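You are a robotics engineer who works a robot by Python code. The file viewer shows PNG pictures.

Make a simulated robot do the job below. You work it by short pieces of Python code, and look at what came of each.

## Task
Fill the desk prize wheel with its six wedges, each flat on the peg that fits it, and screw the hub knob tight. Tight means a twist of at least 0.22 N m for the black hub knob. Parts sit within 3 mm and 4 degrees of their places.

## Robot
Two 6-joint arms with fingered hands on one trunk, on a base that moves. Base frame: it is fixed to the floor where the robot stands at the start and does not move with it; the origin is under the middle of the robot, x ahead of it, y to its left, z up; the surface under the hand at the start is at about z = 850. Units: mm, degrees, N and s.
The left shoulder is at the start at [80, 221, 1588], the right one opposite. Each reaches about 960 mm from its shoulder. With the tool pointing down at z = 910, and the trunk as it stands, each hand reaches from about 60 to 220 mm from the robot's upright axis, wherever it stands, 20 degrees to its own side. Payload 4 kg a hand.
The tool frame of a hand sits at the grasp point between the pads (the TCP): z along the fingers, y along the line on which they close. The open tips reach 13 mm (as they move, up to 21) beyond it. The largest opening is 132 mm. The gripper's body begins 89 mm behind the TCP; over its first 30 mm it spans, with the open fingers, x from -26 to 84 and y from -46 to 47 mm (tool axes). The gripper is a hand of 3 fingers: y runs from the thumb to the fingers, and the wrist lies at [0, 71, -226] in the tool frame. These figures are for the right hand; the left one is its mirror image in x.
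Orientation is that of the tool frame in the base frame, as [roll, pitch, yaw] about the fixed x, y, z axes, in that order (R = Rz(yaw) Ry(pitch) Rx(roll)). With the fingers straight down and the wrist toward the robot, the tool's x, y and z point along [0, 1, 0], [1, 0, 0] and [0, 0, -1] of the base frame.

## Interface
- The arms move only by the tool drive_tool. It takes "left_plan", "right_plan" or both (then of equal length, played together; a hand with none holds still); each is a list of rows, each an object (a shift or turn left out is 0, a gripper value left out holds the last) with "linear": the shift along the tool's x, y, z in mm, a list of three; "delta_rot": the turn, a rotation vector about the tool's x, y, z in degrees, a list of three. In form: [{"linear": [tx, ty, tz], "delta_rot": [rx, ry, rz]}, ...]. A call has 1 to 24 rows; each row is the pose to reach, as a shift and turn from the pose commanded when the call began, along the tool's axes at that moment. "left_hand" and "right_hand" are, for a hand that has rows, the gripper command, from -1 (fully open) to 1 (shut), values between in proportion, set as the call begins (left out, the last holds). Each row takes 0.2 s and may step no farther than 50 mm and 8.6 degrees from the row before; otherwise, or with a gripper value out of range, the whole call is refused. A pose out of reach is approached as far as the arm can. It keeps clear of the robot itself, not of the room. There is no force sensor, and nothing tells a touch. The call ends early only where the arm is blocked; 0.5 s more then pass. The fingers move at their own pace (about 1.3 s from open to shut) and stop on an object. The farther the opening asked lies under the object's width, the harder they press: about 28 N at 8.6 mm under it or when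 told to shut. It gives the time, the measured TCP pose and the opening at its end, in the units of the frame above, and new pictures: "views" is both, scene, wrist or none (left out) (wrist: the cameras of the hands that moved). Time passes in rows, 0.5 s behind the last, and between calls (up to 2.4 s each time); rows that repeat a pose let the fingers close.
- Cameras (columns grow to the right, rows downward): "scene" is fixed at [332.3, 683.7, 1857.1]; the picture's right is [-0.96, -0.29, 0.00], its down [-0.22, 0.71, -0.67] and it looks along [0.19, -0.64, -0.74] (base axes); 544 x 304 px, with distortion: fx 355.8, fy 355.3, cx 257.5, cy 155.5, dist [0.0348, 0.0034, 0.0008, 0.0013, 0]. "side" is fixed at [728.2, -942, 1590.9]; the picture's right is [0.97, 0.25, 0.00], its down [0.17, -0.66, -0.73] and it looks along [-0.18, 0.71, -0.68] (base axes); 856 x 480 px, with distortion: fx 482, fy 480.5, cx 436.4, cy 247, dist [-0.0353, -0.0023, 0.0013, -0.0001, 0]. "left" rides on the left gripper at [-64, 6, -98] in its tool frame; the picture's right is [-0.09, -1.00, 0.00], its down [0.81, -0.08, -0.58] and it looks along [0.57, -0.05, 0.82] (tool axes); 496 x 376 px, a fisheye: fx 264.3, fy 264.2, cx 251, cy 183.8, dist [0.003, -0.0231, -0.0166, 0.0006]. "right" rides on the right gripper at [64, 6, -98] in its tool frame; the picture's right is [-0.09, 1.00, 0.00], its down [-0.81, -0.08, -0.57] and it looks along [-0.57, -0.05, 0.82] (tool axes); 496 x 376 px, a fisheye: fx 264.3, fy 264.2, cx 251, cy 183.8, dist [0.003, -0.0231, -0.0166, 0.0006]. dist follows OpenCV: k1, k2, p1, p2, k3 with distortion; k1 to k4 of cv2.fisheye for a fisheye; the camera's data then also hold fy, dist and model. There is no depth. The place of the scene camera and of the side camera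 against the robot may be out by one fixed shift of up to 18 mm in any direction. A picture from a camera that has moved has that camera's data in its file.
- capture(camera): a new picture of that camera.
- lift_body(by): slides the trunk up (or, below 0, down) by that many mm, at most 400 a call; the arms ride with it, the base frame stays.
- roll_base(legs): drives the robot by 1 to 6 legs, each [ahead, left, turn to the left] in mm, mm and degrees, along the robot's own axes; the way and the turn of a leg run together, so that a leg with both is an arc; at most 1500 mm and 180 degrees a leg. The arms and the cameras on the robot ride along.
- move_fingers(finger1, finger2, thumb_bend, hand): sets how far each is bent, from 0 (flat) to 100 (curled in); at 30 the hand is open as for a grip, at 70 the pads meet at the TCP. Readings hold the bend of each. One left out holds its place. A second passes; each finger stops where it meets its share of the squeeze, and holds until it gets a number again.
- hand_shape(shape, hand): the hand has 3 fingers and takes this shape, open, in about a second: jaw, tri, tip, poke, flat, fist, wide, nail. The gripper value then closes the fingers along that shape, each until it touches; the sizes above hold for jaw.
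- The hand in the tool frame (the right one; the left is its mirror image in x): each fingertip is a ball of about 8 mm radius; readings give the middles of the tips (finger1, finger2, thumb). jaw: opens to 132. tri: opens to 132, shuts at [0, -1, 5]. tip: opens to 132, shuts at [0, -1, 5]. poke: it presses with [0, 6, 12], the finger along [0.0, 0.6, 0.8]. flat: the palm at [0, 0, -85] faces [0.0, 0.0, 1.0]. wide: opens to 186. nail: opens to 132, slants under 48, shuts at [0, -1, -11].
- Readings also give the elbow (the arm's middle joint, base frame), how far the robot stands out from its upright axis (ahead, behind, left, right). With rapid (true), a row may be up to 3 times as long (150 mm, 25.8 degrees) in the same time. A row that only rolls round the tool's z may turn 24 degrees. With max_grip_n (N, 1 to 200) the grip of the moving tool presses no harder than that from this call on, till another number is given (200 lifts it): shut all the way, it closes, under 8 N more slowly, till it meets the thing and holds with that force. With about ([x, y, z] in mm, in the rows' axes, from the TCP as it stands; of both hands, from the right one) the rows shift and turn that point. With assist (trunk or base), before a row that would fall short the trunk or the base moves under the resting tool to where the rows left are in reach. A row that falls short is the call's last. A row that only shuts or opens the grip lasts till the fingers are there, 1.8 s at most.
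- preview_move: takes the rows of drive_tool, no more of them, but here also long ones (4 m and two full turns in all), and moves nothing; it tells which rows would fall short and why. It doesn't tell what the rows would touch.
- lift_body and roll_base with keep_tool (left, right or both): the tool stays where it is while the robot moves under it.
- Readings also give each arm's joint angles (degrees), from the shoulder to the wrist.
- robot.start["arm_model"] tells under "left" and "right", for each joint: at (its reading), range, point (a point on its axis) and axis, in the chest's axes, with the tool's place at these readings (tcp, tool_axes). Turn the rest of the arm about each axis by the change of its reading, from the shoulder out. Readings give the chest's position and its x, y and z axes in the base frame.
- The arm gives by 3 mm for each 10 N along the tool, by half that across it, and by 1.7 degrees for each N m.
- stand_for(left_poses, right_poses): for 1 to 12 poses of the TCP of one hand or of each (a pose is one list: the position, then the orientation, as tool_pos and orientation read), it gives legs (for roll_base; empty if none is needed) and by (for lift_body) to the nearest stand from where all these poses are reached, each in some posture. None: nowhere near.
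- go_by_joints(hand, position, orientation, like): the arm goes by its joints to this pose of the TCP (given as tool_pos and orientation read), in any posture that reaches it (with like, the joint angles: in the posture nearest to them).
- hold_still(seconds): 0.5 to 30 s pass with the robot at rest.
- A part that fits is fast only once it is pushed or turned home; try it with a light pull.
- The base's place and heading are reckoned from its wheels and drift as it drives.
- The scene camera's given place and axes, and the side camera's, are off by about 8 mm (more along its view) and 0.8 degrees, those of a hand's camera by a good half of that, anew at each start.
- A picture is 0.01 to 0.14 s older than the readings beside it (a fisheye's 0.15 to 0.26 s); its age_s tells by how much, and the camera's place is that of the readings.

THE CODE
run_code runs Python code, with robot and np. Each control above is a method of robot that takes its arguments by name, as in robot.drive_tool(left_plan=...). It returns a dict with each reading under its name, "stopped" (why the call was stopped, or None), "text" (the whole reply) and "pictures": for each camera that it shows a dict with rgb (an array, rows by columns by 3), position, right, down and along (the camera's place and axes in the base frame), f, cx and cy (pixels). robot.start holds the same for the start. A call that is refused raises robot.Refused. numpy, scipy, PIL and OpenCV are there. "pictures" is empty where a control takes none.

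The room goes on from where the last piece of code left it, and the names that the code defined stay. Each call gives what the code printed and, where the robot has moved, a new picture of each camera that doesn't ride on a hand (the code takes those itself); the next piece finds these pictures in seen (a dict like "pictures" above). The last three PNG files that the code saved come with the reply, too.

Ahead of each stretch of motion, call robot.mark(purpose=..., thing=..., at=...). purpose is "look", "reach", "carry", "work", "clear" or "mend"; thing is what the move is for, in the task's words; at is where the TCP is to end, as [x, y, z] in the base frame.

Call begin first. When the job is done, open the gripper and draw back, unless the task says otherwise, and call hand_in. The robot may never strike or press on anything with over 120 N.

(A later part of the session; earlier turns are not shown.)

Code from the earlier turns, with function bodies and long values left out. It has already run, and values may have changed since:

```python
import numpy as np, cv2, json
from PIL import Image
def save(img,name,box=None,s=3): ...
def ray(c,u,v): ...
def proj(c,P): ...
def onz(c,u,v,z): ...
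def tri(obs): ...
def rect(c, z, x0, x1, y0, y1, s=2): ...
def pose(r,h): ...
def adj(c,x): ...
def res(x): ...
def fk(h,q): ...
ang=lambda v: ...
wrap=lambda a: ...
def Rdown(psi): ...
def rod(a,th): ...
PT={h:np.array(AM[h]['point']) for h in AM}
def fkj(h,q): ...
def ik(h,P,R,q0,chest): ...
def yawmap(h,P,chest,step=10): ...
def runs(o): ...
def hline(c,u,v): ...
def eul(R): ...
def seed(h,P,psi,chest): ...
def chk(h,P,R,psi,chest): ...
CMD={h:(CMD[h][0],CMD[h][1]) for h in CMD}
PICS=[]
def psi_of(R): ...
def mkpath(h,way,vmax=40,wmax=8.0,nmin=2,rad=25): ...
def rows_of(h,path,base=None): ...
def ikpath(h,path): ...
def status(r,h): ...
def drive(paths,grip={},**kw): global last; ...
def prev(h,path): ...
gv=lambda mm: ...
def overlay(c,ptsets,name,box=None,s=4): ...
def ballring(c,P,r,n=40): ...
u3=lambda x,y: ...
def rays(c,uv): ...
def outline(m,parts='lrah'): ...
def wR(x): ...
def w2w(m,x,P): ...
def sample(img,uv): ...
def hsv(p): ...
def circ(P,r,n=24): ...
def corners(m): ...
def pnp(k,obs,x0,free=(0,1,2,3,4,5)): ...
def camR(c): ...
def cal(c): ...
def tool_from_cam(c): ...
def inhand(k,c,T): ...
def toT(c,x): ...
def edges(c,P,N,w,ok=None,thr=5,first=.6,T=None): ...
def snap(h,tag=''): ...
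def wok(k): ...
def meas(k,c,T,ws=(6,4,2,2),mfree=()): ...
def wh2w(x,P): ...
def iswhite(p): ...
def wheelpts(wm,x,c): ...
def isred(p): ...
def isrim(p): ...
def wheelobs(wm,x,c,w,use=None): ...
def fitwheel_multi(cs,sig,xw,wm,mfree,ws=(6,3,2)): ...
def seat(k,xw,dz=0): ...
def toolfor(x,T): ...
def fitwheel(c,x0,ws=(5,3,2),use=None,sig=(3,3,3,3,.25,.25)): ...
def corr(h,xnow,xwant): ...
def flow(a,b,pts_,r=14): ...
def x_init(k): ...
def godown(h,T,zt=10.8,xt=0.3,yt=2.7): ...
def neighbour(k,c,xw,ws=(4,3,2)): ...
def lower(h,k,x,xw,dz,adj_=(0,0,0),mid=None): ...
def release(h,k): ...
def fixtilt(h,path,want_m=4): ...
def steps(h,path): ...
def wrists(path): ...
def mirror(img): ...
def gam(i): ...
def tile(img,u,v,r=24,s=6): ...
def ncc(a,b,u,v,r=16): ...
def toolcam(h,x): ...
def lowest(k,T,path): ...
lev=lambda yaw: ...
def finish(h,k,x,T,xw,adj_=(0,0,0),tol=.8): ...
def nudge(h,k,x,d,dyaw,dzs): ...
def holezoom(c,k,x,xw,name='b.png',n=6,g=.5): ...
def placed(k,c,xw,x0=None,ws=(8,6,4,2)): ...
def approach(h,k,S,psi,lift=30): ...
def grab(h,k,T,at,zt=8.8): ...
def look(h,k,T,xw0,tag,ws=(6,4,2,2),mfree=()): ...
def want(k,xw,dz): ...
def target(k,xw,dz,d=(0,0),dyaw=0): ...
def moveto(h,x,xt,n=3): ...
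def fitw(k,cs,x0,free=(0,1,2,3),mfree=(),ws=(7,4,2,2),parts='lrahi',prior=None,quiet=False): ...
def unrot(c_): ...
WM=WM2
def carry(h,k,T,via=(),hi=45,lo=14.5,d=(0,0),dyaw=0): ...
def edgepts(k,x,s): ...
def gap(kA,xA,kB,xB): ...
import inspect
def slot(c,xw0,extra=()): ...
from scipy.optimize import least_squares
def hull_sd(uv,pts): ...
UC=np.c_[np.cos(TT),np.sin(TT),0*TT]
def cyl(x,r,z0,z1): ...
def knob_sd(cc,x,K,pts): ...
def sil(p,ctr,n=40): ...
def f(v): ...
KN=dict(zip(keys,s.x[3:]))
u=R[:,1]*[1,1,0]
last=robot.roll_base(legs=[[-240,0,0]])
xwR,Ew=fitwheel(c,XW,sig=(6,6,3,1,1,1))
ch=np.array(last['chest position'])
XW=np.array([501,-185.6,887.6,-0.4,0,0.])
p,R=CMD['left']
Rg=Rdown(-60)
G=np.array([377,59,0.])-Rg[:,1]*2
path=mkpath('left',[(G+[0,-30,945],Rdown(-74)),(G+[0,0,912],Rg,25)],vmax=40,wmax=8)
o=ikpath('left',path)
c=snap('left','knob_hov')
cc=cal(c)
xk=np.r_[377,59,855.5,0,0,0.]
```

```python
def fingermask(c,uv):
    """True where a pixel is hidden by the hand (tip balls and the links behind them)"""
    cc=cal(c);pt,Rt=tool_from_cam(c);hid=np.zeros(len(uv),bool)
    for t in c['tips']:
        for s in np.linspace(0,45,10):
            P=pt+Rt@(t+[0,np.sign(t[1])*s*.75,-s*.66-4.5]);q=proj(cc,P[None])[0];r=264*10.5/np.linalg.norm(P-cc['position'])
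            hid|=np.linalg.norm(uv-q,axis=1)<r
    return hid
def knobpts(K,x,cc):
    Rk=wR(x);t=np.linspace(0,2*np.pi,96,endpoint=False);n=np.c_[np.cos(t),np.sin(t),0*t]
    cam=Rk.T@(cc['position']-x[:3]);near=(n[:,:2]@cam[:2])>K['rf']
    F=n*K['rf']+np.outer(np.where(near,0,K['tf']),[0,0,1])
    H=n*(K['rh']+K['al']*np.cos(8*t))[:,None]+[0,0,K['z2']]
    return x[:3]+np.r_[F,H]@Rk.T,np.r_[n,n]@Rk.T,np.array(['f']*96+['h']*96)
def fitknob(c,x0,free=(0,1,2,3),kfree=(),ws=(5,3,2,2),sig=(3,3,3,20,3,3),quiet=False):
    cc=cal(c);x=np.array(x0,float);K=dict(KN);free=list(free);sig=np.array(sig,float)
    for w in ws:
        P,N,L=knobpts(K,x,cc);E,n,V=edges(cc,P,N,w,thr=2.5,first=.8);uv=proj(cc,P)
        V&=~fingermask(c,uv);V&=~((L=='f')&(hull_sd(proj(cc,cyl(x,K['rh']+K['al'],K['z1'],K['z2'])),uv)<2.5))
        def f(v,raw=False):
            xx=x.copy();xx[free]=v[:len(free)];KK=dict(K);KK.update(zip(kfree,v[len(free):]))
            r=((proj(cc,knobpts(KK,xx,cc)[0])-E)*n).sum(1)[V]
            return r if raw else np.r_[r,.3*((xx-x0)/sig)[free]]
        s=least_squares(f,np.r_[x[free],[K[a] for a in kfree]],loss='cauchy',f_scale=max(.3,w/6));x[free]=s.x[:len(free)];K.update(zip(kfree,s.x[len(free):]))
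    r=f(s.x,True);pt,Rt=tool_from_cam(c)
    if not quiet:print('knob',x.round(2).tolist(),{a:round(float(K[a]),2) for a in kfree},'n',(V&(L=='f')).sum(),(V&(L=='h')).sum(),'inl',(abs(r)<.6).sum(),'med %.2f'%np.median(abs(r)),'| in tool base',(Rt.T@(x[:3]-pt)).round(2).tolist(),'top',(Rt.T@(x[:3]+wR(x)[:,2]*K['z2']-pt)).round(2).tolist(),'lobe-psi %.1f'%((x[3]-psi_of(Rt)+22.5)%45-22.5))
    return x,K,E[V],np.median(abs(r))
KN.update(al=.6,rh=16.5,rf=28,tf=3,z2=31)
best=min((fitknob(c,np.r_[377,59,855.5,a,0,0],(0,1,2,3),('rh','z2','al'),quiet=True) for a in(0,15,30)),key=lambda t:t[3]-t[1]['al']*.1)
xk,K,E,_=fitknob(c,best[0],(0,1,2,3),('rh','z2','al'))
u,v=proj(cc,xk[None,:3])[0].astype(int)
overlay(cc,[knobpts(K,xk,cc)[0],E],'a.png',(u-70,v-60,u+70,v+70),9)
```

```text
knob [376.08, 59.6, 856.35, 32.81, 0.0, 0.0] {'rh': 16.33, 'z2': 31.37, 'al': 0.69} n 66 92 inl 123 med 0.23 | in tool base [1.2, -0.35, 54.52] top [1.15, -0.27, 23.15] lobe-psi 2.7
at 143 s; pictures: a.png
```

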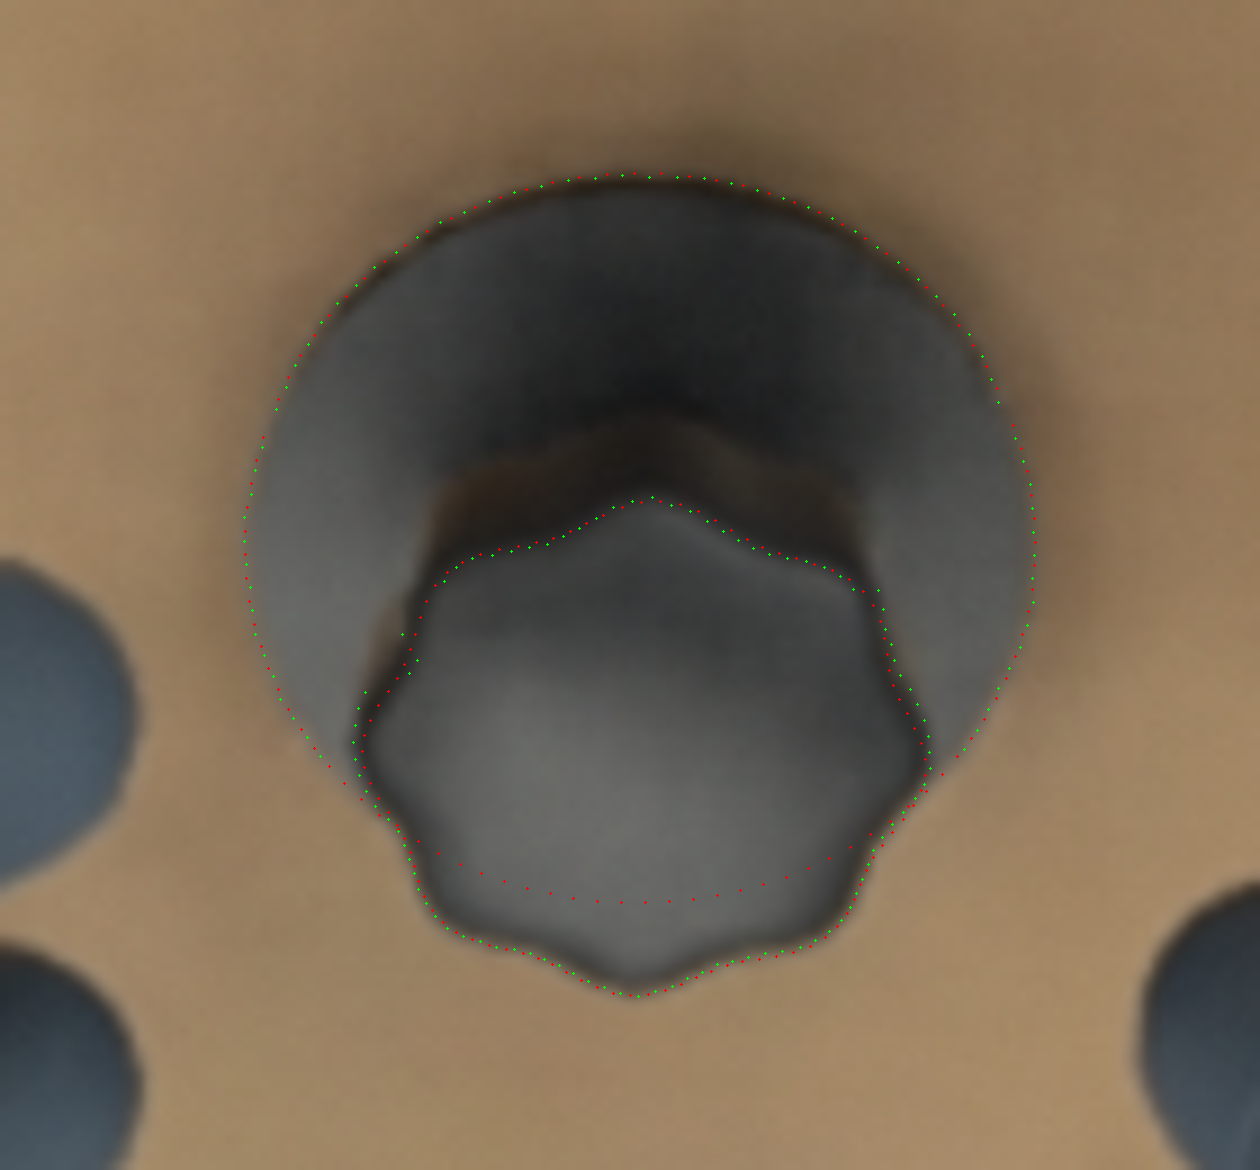

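```python
KN.update(rh=16.35,z2=31.3,al=.7)
pt,Rt=tool_from_cam(c);b=Rt.T@(xk[:3]-pt);p,R=CMD['left']
drive({'left':mkpath('left',[(p+R@(b-[-.2,1.3,22.8]),R)],vmax=15)})
drive({'left':[CMD['left']]*2},{'left':1},max_grip_n=14);print(last['left_bend'])
c=snap('left','knob_grip');xk,K,E,_=fitknob(c,xk,(0,1,2,3,4,5))
cc=cal(c);u,v=proj(cc,xk[None,:3])[0].astype(int)
overlay(cc,[knobpts(K,xk,cc)[0],E],'a.png',(u-90,v-70,u+90,v+90),7)
```

```text
left pos [377.7  61.5 879.6] psi -59.8 tilt [-0.2 -0.2] err [ 1.3 -1.4 -0.7] open 51.6 tips [[-12.6, 34.4, 5.1], [12.8, 33.7, 5.5], [-0.1, -35.2, 3.4]] q [-5.9, -2.4, 0.0, 81.0, -31.9, -102.7, -54.3] stop None chestz 1587.5
left pos [377.3  61.5 879.5] psi -59.8 tilt [-0.1 -0.2] err [ 0.9 -1.4 -0.8] open 28.1 tips [[-11.8, 22.4, 5.3], [12.3, 21.0, 5.0], [-0.5, -21.5, 3.9]] q [-5.9, -2.4, 0.0, 81.0, -31.9, -102.7, -54.3] stop None chestz 1587.5
[62.0, 62.0, 61.0]
knob [376.9, 62.35, 857.26, 28.32, -0.04, 0.36] {} n 40 57 inl 78 med 0.19 | in tool base [-0.44, 0.95, 22.77] top [-0.33, 1.13, -8.52] lobe-psi -1.8
at 146 s; pictures: scene, side, a.png
```

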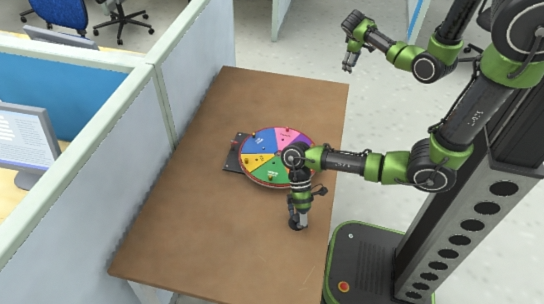

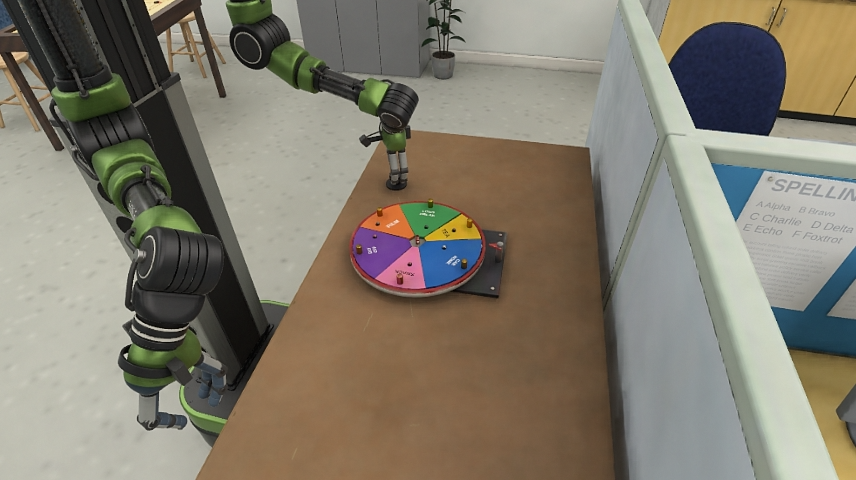

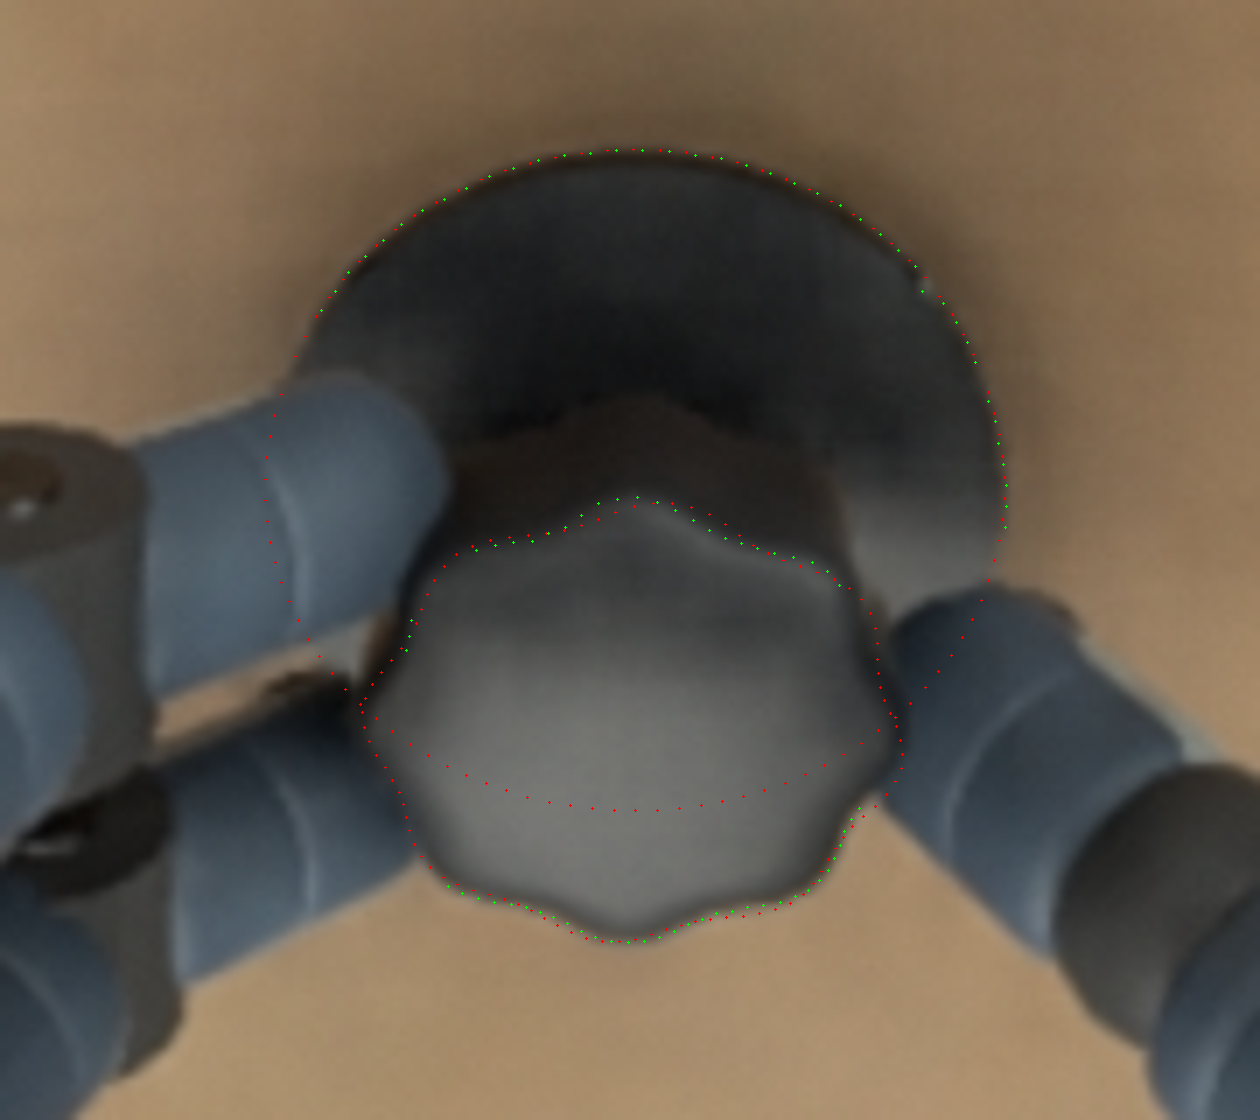

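```python
from scipy.ndimage import maximum_filter1d, gaussian_filter1d
KB=np.array([-.44,.95,22.8])
def knobcarry(N=27,psi1=135,zh=938.5):
    p,R=CMD['left'];psi0=psi_of(R);R1=Rdown(psi1);p1=np.r_[XW[:2],0]-R1@KB*[1,1,0]+[0,0,zh]
    s=np.arange(1,N+1)/N;sm=lambda t:(lambda t:t*t*(3-2*t))(np.clip(t,0,1))
    fz=sm(s/.2);fp=sm((s-.06)/.55)
    w=np.minimum(np.minimum(np.arange(1,N+1)/4,1),np.arange(N,0,-1)/2.5);fy=np.cumsum(w)/w.sum()
    P=np.c_[p[:2]+np.outer(fp,(p1-p)[:2]),p[2]+fz*(zh-p[2])];psis=psi0+fy*(psi1-psi0)
    sh=ch+PT['left'][1];q=np.array(last['left_joint angles']);need=[]
    def Rt_(P_,ps,t):
        a=np.radians(ang(P_-sh));return rod(np.array([np.sin(a),-np.cos(a),0]),np.radians(t))@Rdown(ps)
    for P_,ps in zip(P,psis):
        for t in np.arange(0,25,1.):
            qn,e,m,_=ik('left',P_,Rt_(P_,ps,t),q,ch)
            if e<1 and m>4:break
        q=qn;need.append(t)
    tl=gaussian_filter1d(maximum_filter1d(np.array(need),3),1.3,mode='constant');tl[-1]=0
    print('tilt',np.round(tl,1),need)
    P[:,2]+=28*np.sin(np.radians(tl))*0.6
    return [(P_,Rt_(P_,ps,t)) for P_,ps,t in zip(P,psis,tl)]
ch=np.array(last['chest position'])
path=knobcarry(N=30);o=ikpath('left',path);print(o.round(0));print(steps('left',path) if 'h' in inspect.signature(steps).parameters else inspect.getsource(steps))
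for P,R in path:
    F=P+(KB+UC*28)@R.T;print(P.round(0),'low %.0f'%F[:,2].min(),end='; ')
for z in(917,924,931,938):
    o=ikpath('left',path+[(np.r_[XW[:2],z],Rdown(a)) for a in np.arange(135,-196,-15)])[len(path):];print('\n',z,o[:,-2].max().round(1),o[:,-1].min().round(1),o[:,3].min().round(0),o[:,4].min().round(0))
```

```text
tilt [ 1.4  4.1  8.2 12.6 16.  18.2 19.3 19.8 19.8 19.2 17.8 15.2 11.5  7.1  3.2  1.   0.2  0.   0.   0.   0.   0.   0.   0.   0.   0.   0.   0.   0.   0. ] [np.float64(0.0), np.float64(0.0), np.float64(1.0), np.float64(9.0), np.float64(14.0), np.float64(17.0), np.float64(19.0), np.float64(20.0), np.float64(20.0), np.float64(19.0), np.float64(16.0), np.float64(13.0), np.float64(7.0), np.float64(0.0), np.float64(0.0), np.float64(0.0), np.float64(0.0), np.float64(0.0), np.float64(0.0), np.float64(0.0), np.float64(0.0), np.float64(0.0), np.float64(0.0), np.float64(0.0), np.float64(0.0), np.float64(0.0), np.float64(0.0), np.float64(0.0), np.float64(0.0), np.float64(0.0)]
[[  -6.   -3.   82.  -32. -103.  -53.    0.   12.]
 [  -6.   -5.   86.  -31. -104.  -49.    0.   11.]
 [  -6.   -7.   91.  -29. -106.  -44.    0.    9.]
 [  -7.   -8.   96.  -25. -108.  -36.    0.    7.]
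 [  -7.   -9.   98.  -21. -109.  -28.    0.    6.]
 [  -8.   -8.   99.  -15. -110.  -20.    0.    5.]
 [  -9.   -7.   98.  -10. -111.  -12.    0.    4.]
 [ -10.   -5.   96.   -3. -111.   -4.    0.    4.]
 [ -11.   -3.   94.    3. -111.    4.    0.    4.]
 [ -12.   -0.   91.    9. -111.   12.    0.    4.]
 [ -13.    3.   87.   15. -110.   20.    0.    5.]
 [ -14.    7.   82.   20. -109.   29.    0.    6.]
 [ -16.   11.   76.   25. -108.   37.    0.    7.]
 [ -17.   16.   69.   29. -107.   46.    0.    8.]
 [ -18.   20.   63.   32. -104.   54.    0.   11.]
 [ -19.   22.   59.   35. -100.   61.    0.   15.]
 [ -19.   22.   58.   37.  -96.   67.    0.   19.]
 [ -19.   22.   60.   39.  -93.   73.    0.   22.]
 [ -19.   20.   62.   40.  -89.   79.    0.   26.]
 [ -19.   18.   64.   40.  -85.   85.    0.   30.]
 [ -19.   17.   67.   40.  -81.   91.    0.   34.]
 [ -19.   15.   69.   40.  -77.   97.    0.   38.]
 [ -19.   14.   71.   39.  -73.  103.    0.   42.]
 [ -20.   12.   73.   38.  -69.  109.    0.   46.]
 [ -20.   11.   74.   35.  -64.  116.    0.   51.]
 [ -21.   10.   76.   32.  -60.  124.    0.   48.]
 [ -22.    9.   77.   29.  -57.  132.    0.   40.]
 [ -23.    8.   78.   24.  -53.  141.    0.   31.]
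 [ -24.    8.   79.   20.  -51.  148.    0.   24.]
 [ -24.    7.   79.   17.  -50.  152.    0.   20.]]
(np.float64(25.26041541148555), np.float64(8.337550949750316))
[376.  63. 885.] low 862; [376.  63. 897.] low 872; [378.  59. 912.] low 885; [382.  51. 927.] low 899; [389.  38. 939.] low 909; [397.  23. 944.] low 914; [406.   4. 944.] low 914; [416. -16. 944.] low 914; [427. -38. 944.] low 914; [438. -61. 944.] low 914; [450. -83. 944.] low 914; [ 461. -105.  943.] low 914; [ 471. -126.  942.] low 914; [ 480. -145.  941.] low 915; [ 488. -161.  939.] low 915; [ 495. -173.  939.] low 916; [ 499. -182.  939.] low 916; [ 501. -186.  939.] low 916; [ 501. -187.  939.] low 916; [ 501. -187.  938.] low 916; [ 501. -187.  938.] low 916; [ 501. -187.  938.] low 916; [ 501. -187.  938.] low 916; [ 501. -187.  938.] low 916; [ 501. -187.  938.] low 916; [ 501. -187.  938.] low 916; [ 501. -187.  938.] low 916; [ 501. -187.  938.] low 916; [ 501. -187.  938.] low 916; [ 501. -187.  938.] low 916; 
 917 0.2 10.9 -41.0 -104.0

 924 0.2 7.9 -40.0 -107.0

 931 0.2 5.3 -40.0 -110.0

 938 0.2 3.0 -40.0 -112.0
at 146 s; pictures: none, as the robot has not moved
```

```python
def knobcarry(N=30,psi1=138,zh=938.5):
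    p,R=CMD['left'];psi0=psi_of(R);R1=Rdown(psi1);p1=np.r_[XW[:2],0]-R1@KB*[1,1,0]+[0,0,zh]
    s=np.arange(1,N+1)/N;sm=lambda t:(lambda t:t*t*(3-2*t))(np.clip(t,0,1))
    fz=sm(s/.2);v=np.clip((s-.06)/.14,0,1)*np.clip(1.0-s,0,1)**1.1;fp=np.cumsum(v)/v.sum()
    w=np.minimum(np.minimum(np.arange(1,N+1)/5,1),np.arange(N,0,-1)/2.5);fy=np.cumsum(w)/w.sum()
    P=np.c_[p[:2]+np.outer(fp,(p1-p)[:2]),p[2]+fz*(zh-p[2])];psis=psi0+fy*(psi1-psi0)
    sh=ch+PT['left'][1];q=np.array(last['left_joint angles']);need=[]
    def Rt_(P_,ps,t):
        a=np.radians(ang(P_-sh));return rod(np.array([np.sin(a),-np.cos(a),0]),np.radians(t))@Rdown(ps)
    for P_,ps in zip(P,psis):
        for t in np.arange(0,28,1.):
            qn,e,m,_=ik('left',P_,Rt_(P_,ps,t),q,ch)
            if e<1 and m>4:break
        q=qn;need.append(t)
    tl=gaussian_filter1d(maximum_filter1d(np.array(need),3),1.6,mode='constant');tl[-1]=0
    print('tilt',np.round(tl,1))
    P[:,2]+=28*np.sin(np.radians(tl))*0.7
    return [(P_,Rt_(P_,ps,t)) for P_,ps,t in zip(P,psis,tl)]
path=knobcarry(N=31);o=ikpath('left',path);st=steps('left',path);print(o[:,-2].max(),o[:,-1].min(),st,o[-1].round(0))
assert o[:,-2].max()<1 and o[:,-1].min()>3 and st[1]<8.6
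robot.mark(purpose='carry',thing='black hub knob',at=[float(XW[0]),float(XW[1]),931])
# rows are relative to the call's first pose, so keep each call's turn under 180 degrees
drive({'left':path+[path[-1]]})
c=snap('left','knob_hub');pt,Rt=tool_from_cam(c)
xk,K,E,_=fitknob(c,np.r_[pt+Rt@KB,psi_of(Rt)+1,0,0],(0,1,2,3,4,5));xw,Ew=fitwheel(c,XW,sig=(4,4,3,2,1,1));cc=cal(c)
overlay(cc,[knobpts(K,xk,cc)[0],Ew,wheelpts(WM,xw,cc)[0]],'a.png',None,3)
```

```text
tilt [ 1.6  3.9  7.4 11.3 14.7 17.1 18.5 19.3 19.5 19.2 18.4 17.  14.8 11.8  8.4  5.   2.4  0.9  0.3  0.1  0.   0.   0.   0.   0.   0.   0.   0.   0.   0.   0. ]
0.12051069868825566 3.1553635562016495 (np.float64(20.043376339447075), np.float64(7.8674797055988535)) [-25.   7.  79.  15. -49. 157.   0.  15.]
left pos [ 502.2 -187.6  937.4] psi 138.1 tilt [0.1 0.1] err [ 0.8 -1.  -1.1] open 27.2 tips [[-11.7, 20.5, 5.0], [12.3, 21.0, 5.0], [0.2, -21.8, 4.9]] q [-24.9, 7.1, 0.0, 79.8, 14.3, -48.8, 157.3] stop None chestz 1586.3
knob [502.58, -186.2, 915.04, 171.87, -1.98, -0.71] {} n 41 31 inl 48 med 0.35 | in tool base [-0.28, 0.85, 23.51] top [-0.9, 1.87, -7.77] lobe-psi -11.2
wheel [503.06, -185.39, 887.84, -2.27, 0.18, -0.11] {np.str_('blue'): (1, 1.2), np.str_('orange'): (1, 0.05), np.str_('ro'): (60, 0.06)}
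at 153 s; pictures: scene, side, a.png
```

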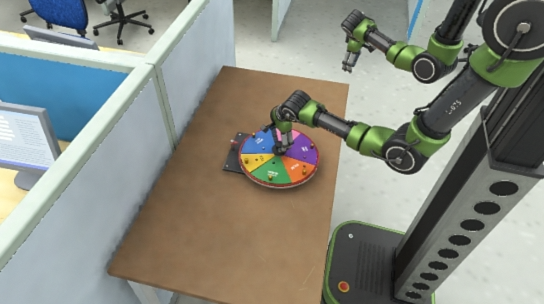

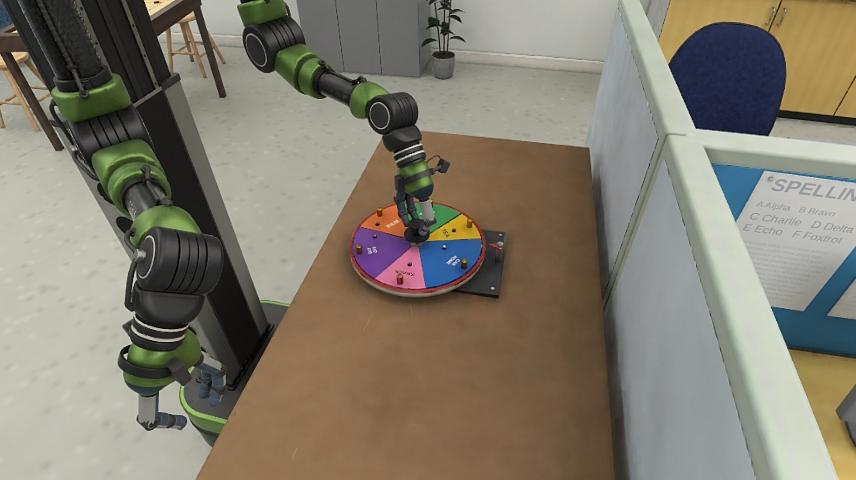

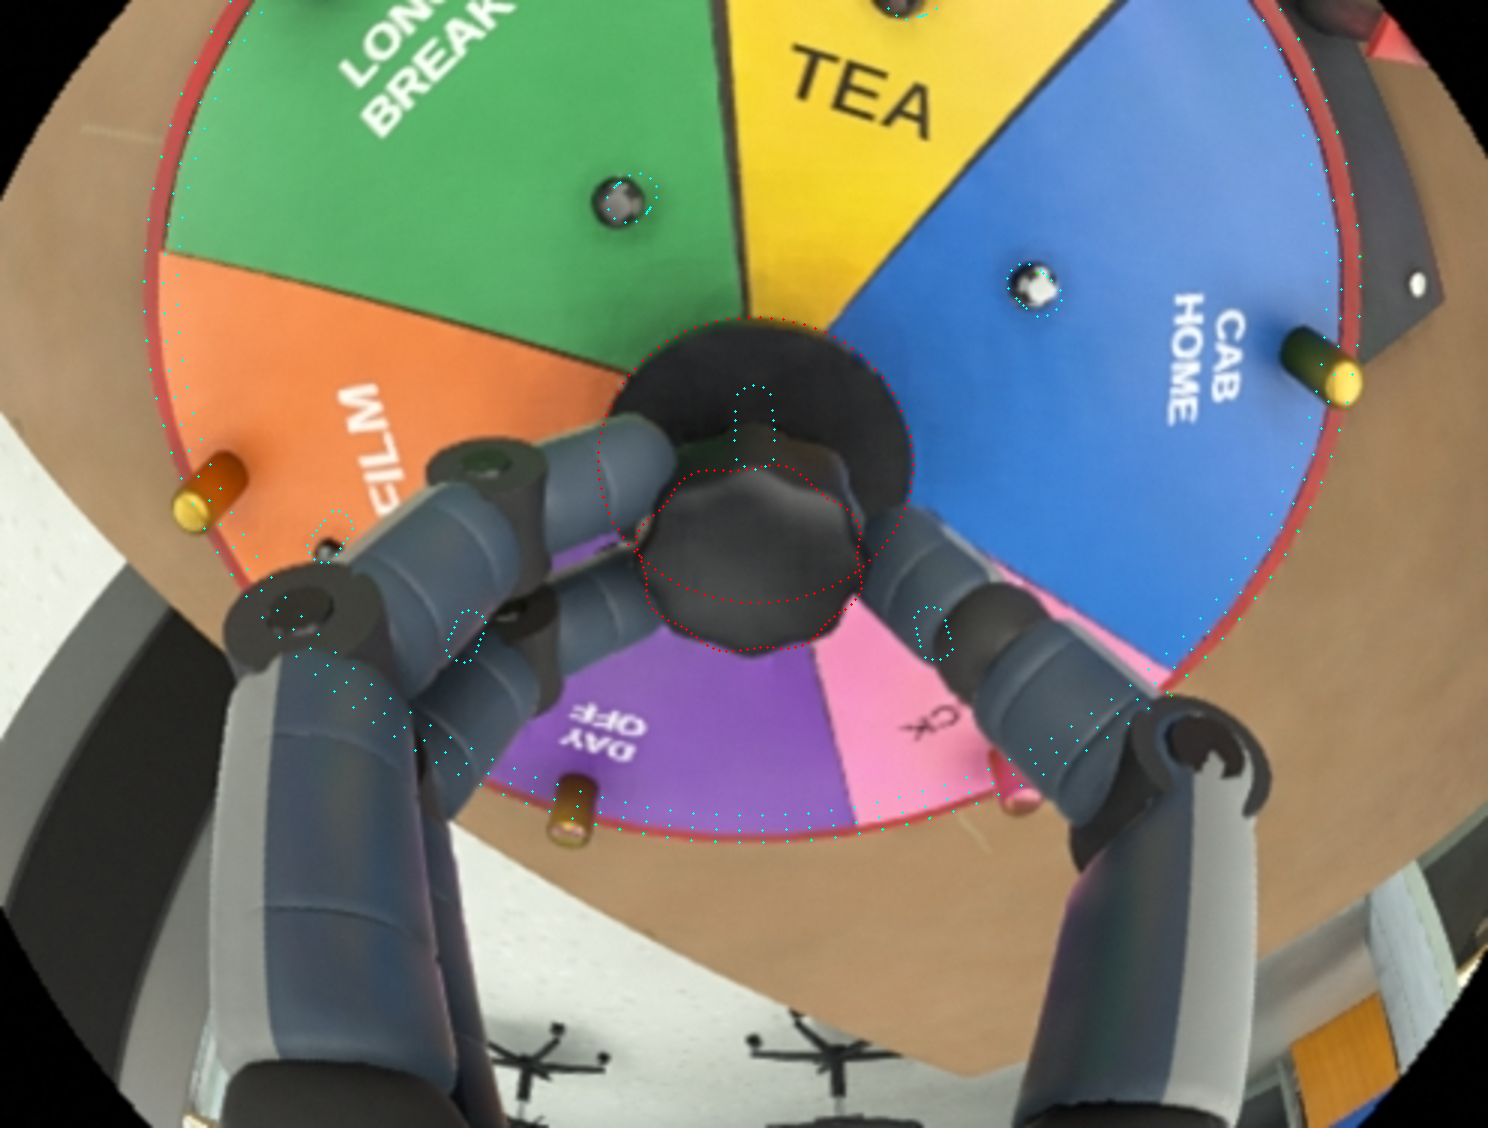

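```python
def fitknob(c,x0,free=(0,1,2,3),kfree=(),ws=(4,3,2,2),sig=(3,3,3,20,3,3),quiet=False):
    cc=cal(c);x=np.array(x0,float);K=dict(KN);free=list(free);sig=np.array(sig,float)
    okf=lambda a,b:a.max()<95 and b.max()>a.max()+22
    for w in ws:
        P,N,L=knobpts(K,x,cc);E,n,V=edges(cc,P,N,w,okf,thr=4,first=.3);uv=proj(cc,P)
        V&=~fingermask(c,uv);V&=~((L=='f')&(hull_sd(proj(cc,cyl(x,K['rh']+K['al'],K['z1'],K['z2'])),uv)<2.5))
        V&=~((L=='h')&(hull_sd(proj(cc,cyl(x,K['rf'],0,K['tf'])),uv)<1.5))
        def f(v,raw=False):
            xx=x.copy();xx[free]=v[:len(free)];KK=dict(K);KK.update(zip(kfree,v[len(free):]))
            r=((proj(cc,knobpts(KK,xx,cc)[0])-E)*n).sum(1)[V]
            return r if raw else np.r_[r,.3*((xx-x0)/sig)[free]]
        s=least_squares(f,np.r_[x[free],[K[a] for a in kfree]],loss='cauchy',f_scale=max(.3,w/6));x[free]=s.x[:len(free)];K.update(zip(kfree,s.x[len(free):]))
    r=f(s.x,True);pt,Rt=tool_from_cam(c)
    if not quiet:print('knob',x.round(2).tolist(),{a:round(float(K[a]),2) for a in kfree},'n',(V&(L=='f')).sum(),(V&(L=='h')).sum(),'inl',(abs(r)<.6).sum(),'med %.2f'%np.median(abs(r)),'| in tool base',(Rt.T@(x[:3]-pt)).round(2).tolist(),'top',(Rt.T@(x[:3]+wR(x)[:,2]*K['z2']-pt)).round(2).tolist(),'lobe-psi %.1f'%((x[3]-psi_of(Rt)+22.5)%45-22.5))
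    return x,K,E[V],np.median(abs(r))
tiles=[]
for tag in('knob_hov','knob_grip','knob_hub'):
    p_=[q for q in PICS if q['tag']==tag][0];pt,Rt=tool_from_cam(p_);b=KB if tag!='knob_hov' else np.array([1.2,-.35,54.5])
    x0=np.r_[pt+Rt@b,psi_of(Rt)+2,0,0]
    if tag=='knob_hov': 
        x,K,E,_=fitknob(p_,x0,(0,1,2,3),('z2',));continue
    x,K,E,_=fitknob(p_,x0,(0,1,2,3));x,K,E,_=fitknob(p_,x,(0,1,2,3,4,5))
    tiles.append(overlay(cal(p_),[knobpts(K,x,cal(p_))[0],E],None,(190,95,315,230),6))
Image.fromarray(np.hstack(tiles)).save('a.png');xk=x
```

```text
knob [376.13, 59.59, 856.36, -57.89, 0.0, 0.0] {'z2': 31.12} n 54 36 inl 88 med 0.15 | in tool base [1.23, -0.32, 54.51] top [1.18, -0.24, 23.39] lobe-psi 2.0
knob [377.02, 62.36, 857.15, -57.98, 0.0, 0.0] {} n 41 31 inl 66 med 0.12 | in tool base [-0.32, 1.0, 22.88] top [-0.4, 1.11, -8.42] lobe-psi 1.9
knob [376.99, 62.45, 857.48, -54.24, 1.26, -0.27] {} n 40 31 inl 69 med 0.10 | in tool base [-0.3, 0.91, 22.55] top [-0.85, 1.53, -8.74] lobe-psi 5.7
knob [502.38, -185.9, 915.38, 140.29, 0.0, 0.0] {} n 41 31 inl 62 med 0.26 | in tool base [-0.37, 1.2, 23.17] top [-0.45, 1.21, -8.13] lobe-psi 2.2
knob [502.35, -186.56, 915.04, 165.8, -4.87, -0.2] {} n 39 21 inl 45 med 0.27 | in tool base [0.14, 0.79, 23.51] top [-1.84, 2.65, -7.68] lobe-psi -17.3
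at 153 s; pictures: a.png
```

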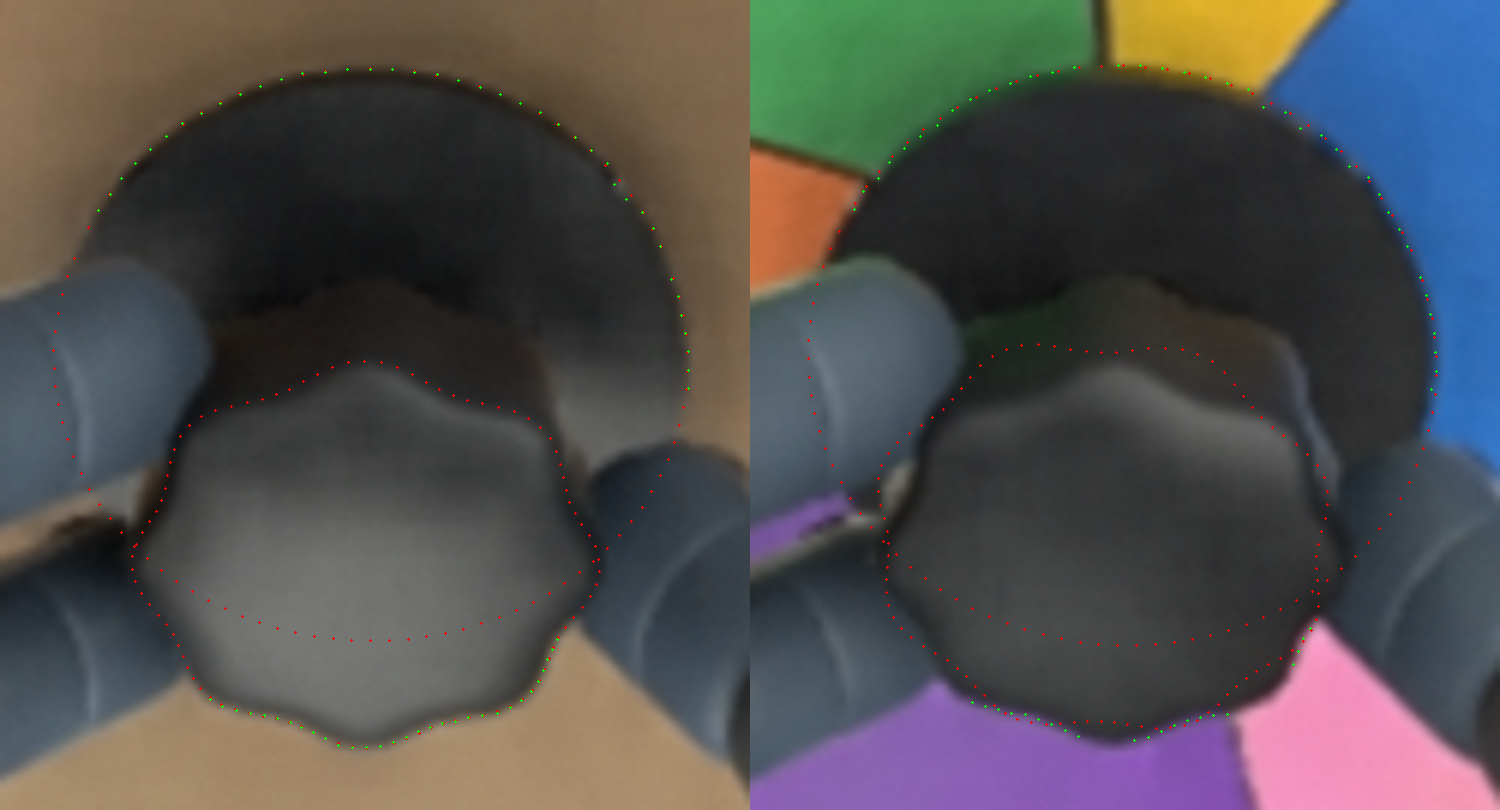

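```python
def knobpts(K,x,cc):
    x_=np.array(x,float);x_[3]=0;Rk=wR(x_);t=np.linspace(0,2*np.pi,96,endpoint=False);n=np.c_[np.cos(t),np.sin(t),0*t]
    cam=Rk.T@(cc['position']-x[:3]);near=(n[:,:2]@cam[:2])>K['rf']
    F=n*K['rf']+np.outer(np.where(near,0,K['tf']),[0,0,1])
    H=n*(K['rh']+K['al']*np.cos(8*(t-np.radians(x[3]))))[:,None]+[0,0,K['z2']]
    return x[:3]+np.r_[F,H]@Rk.T,np.r_[n,n]@Rk.T,np.array(['f']*96+['h']*96)
KN['z2']=31.15
def hub(tag,b=None,free=(0,1,2,3)):
    global XWH
    c=snap('left',tag);pt,Rt=tool_from_cam(c);cc=cal(c)
    x0=XWH.copy();xw,Ew=fitwheel(c,x0,sig=(4,4,3,.01,1,1),use=['ro'])
    b=KB if b is None else b
    r=[fitknob(c,np.r_[pt+Rt@b,psi_of(Rt)+a,xw[4:]],free,quiet=True) for a in(2,17,32)]
    xk,K,E,_=fitknob(c,min(r,key=lambda t:t[3])[0],free)
    d=wR(np.r_[0,0,0,0,xw[4:]]).T@(xk[:3]-xw[:3])
    print('knob off the wheel axis',d[:2].round(2).tolist(),' base above wheel floor %.2f'%d[2],' lobe azimuth %.1f'%(xk[3]%45),' TCP above floor %.2f'%(pt[2]-xw[2]))
    overlay(cc,[knobpts(K,xk,cc)[0],Ew,E],'a.png',None,3)
    return c,xk,xw
XWH=np.array([503,-185.4,887.8,-0.4,0.1,-0.1])
p,R=CMD['left'];d=np.array([.7,.55,0])
drive({'left':[(p+d+[0,0,z],R) for z in(-1,-3,-5,-6.5,-7.7,-7.7)]})
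c,xk,xw=hub('knob_on')
```

```text
left pos [ 504.3 -186.4  930.2] psi 138.0 tilt [0.1 0.1] err [ 2.2 -0.4 -0.6] open 27.2 tips [[-11.7, 20.5, 5.0], [12.3, 21.0, 5.0], [0.2, -21.8, 4.9]] q [-24.7, 7.3, 0.0, 78.3, 14.7, -47.7, 156.6] stop None chestz 1586.3
wheel [503.97, -186.0, 885.75, -0.4, 0.09, -0.06] {np.str_('ro'): (62, 0.1)}
knob [503.72, -185.34, 907.22, 186.97, 0.09, -0.06] {} n 41 30 inl 60 med 0.14 | in tool base [-0.55, 1.32, 22.9] top [-0.54, 1.28, -8.25] lobe-psi 3.9
knob off the wheel axis [-0.23, 0.69]  base above wheel floor 21.46  lobe azimuth 7.0  TCP above floor 44.36
at 155 s; pictures: scene, side, a.png
```

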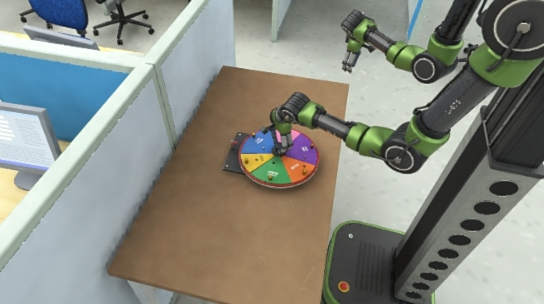

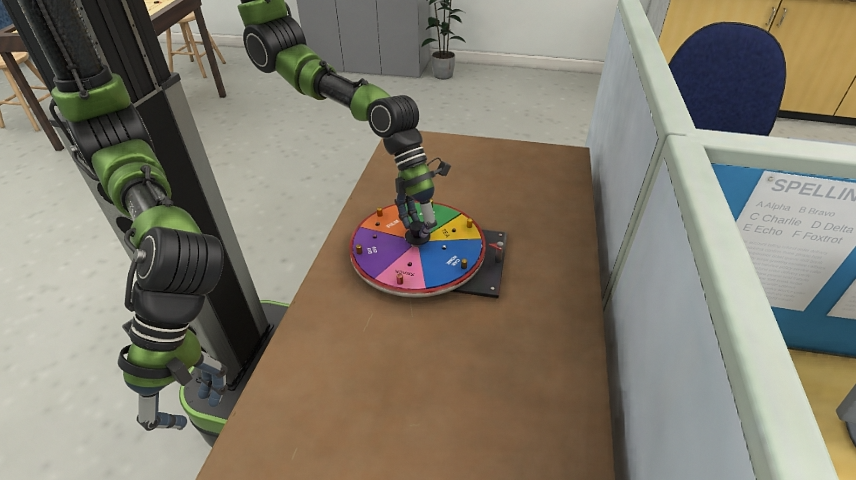

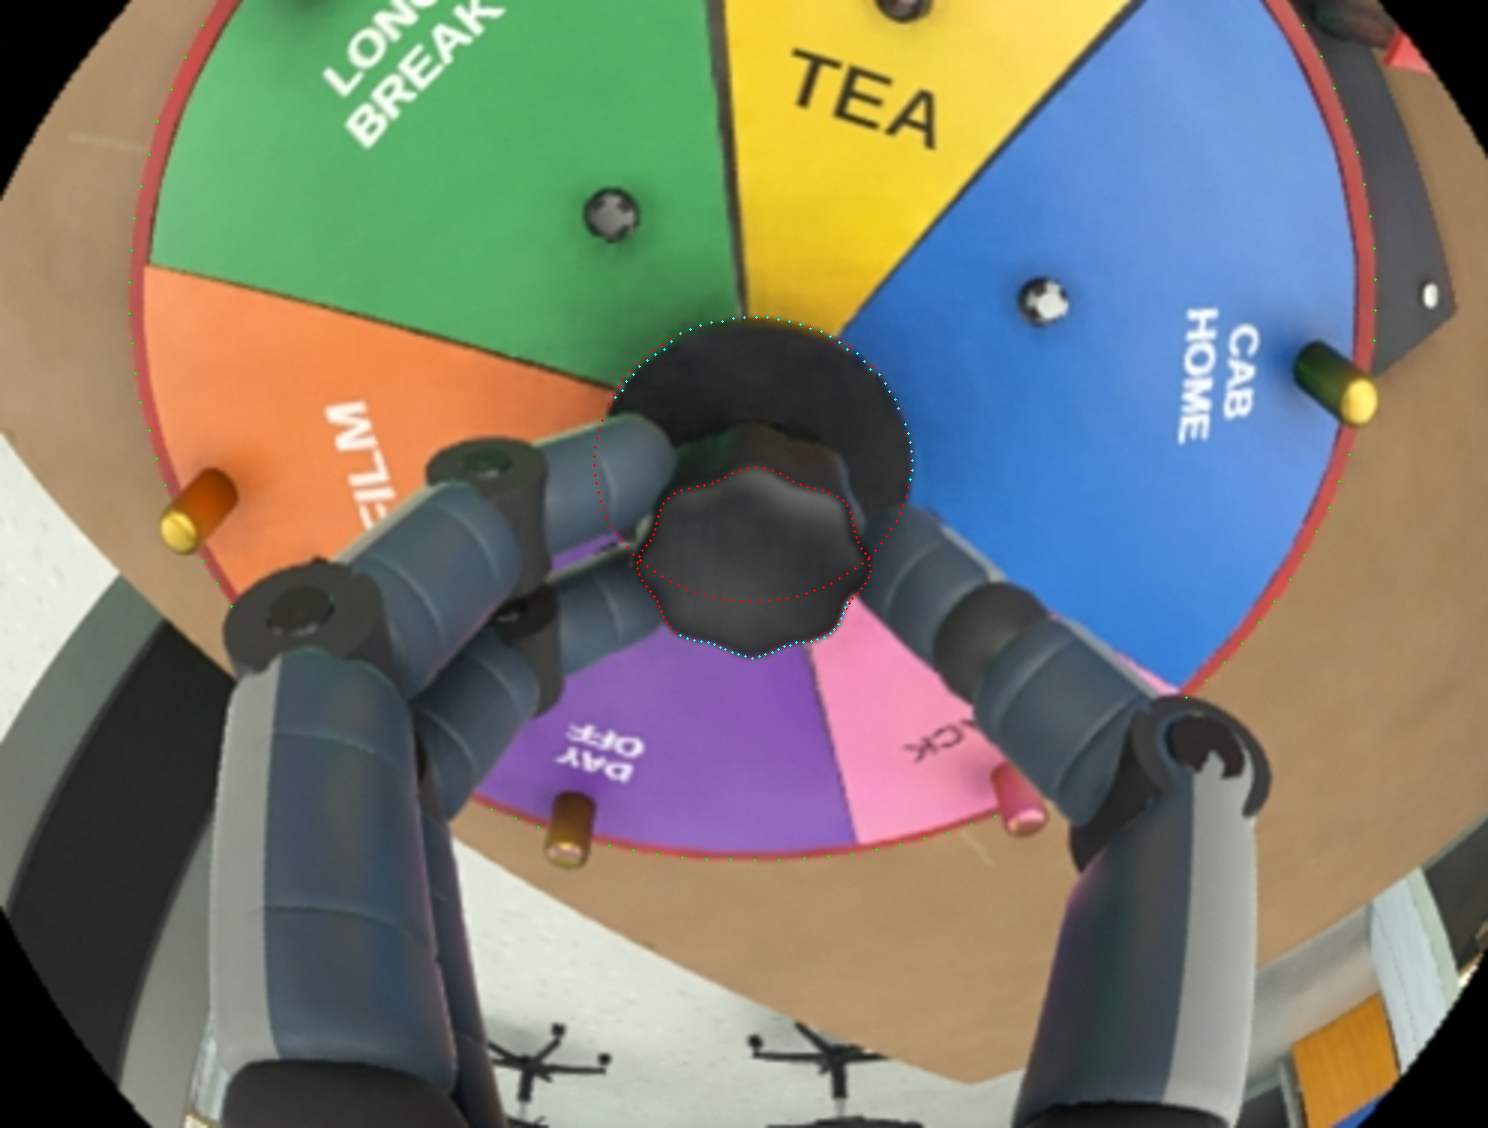

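```python
p,R=CMD['left'];d=np.array([.1,-.5,0])
drive({'left':[(p+d+[0,0,z],R) for z in(-1,-2,-3,-3)]})
c,xk,xw=hub('knob_on2')
```

```text
left pos [ 504.  -187.1  926.7] psi 138.0 tilt [-0.   0.1] err [ 1.8 -0.6 -1.1] open 27.2 tips [[-11.7, 20.5, 5.0], [12.3, 21.0, 5.0], [0.2, -21.8, 4.9]] q [-24.8, 7.5, 0.0, 77.5, 14.8, -47.0, 156.4] stop None chestz 1586.3
wheel [503.4, -186.34, 885.5, -0.4, -0.02, -0.19] {np.str_('ro'): (57, 0.08)}
knob [502.94, -185.73, 903.22, 186.99, -0.02, -0.19] {} n 39 30 inl 60 med 0.15 | in tool base [-0.5, 1.26, 22.95] top [-0.5, 1.3, -8.2] lobe-psi 4.1
knob off the wheel axis [-0.4, 0.6]  base above wheel floor 17.73  lobe azimuth 7.0  TCP above floor 40.67
at 156 s; pictures: scene, side, a.png
```

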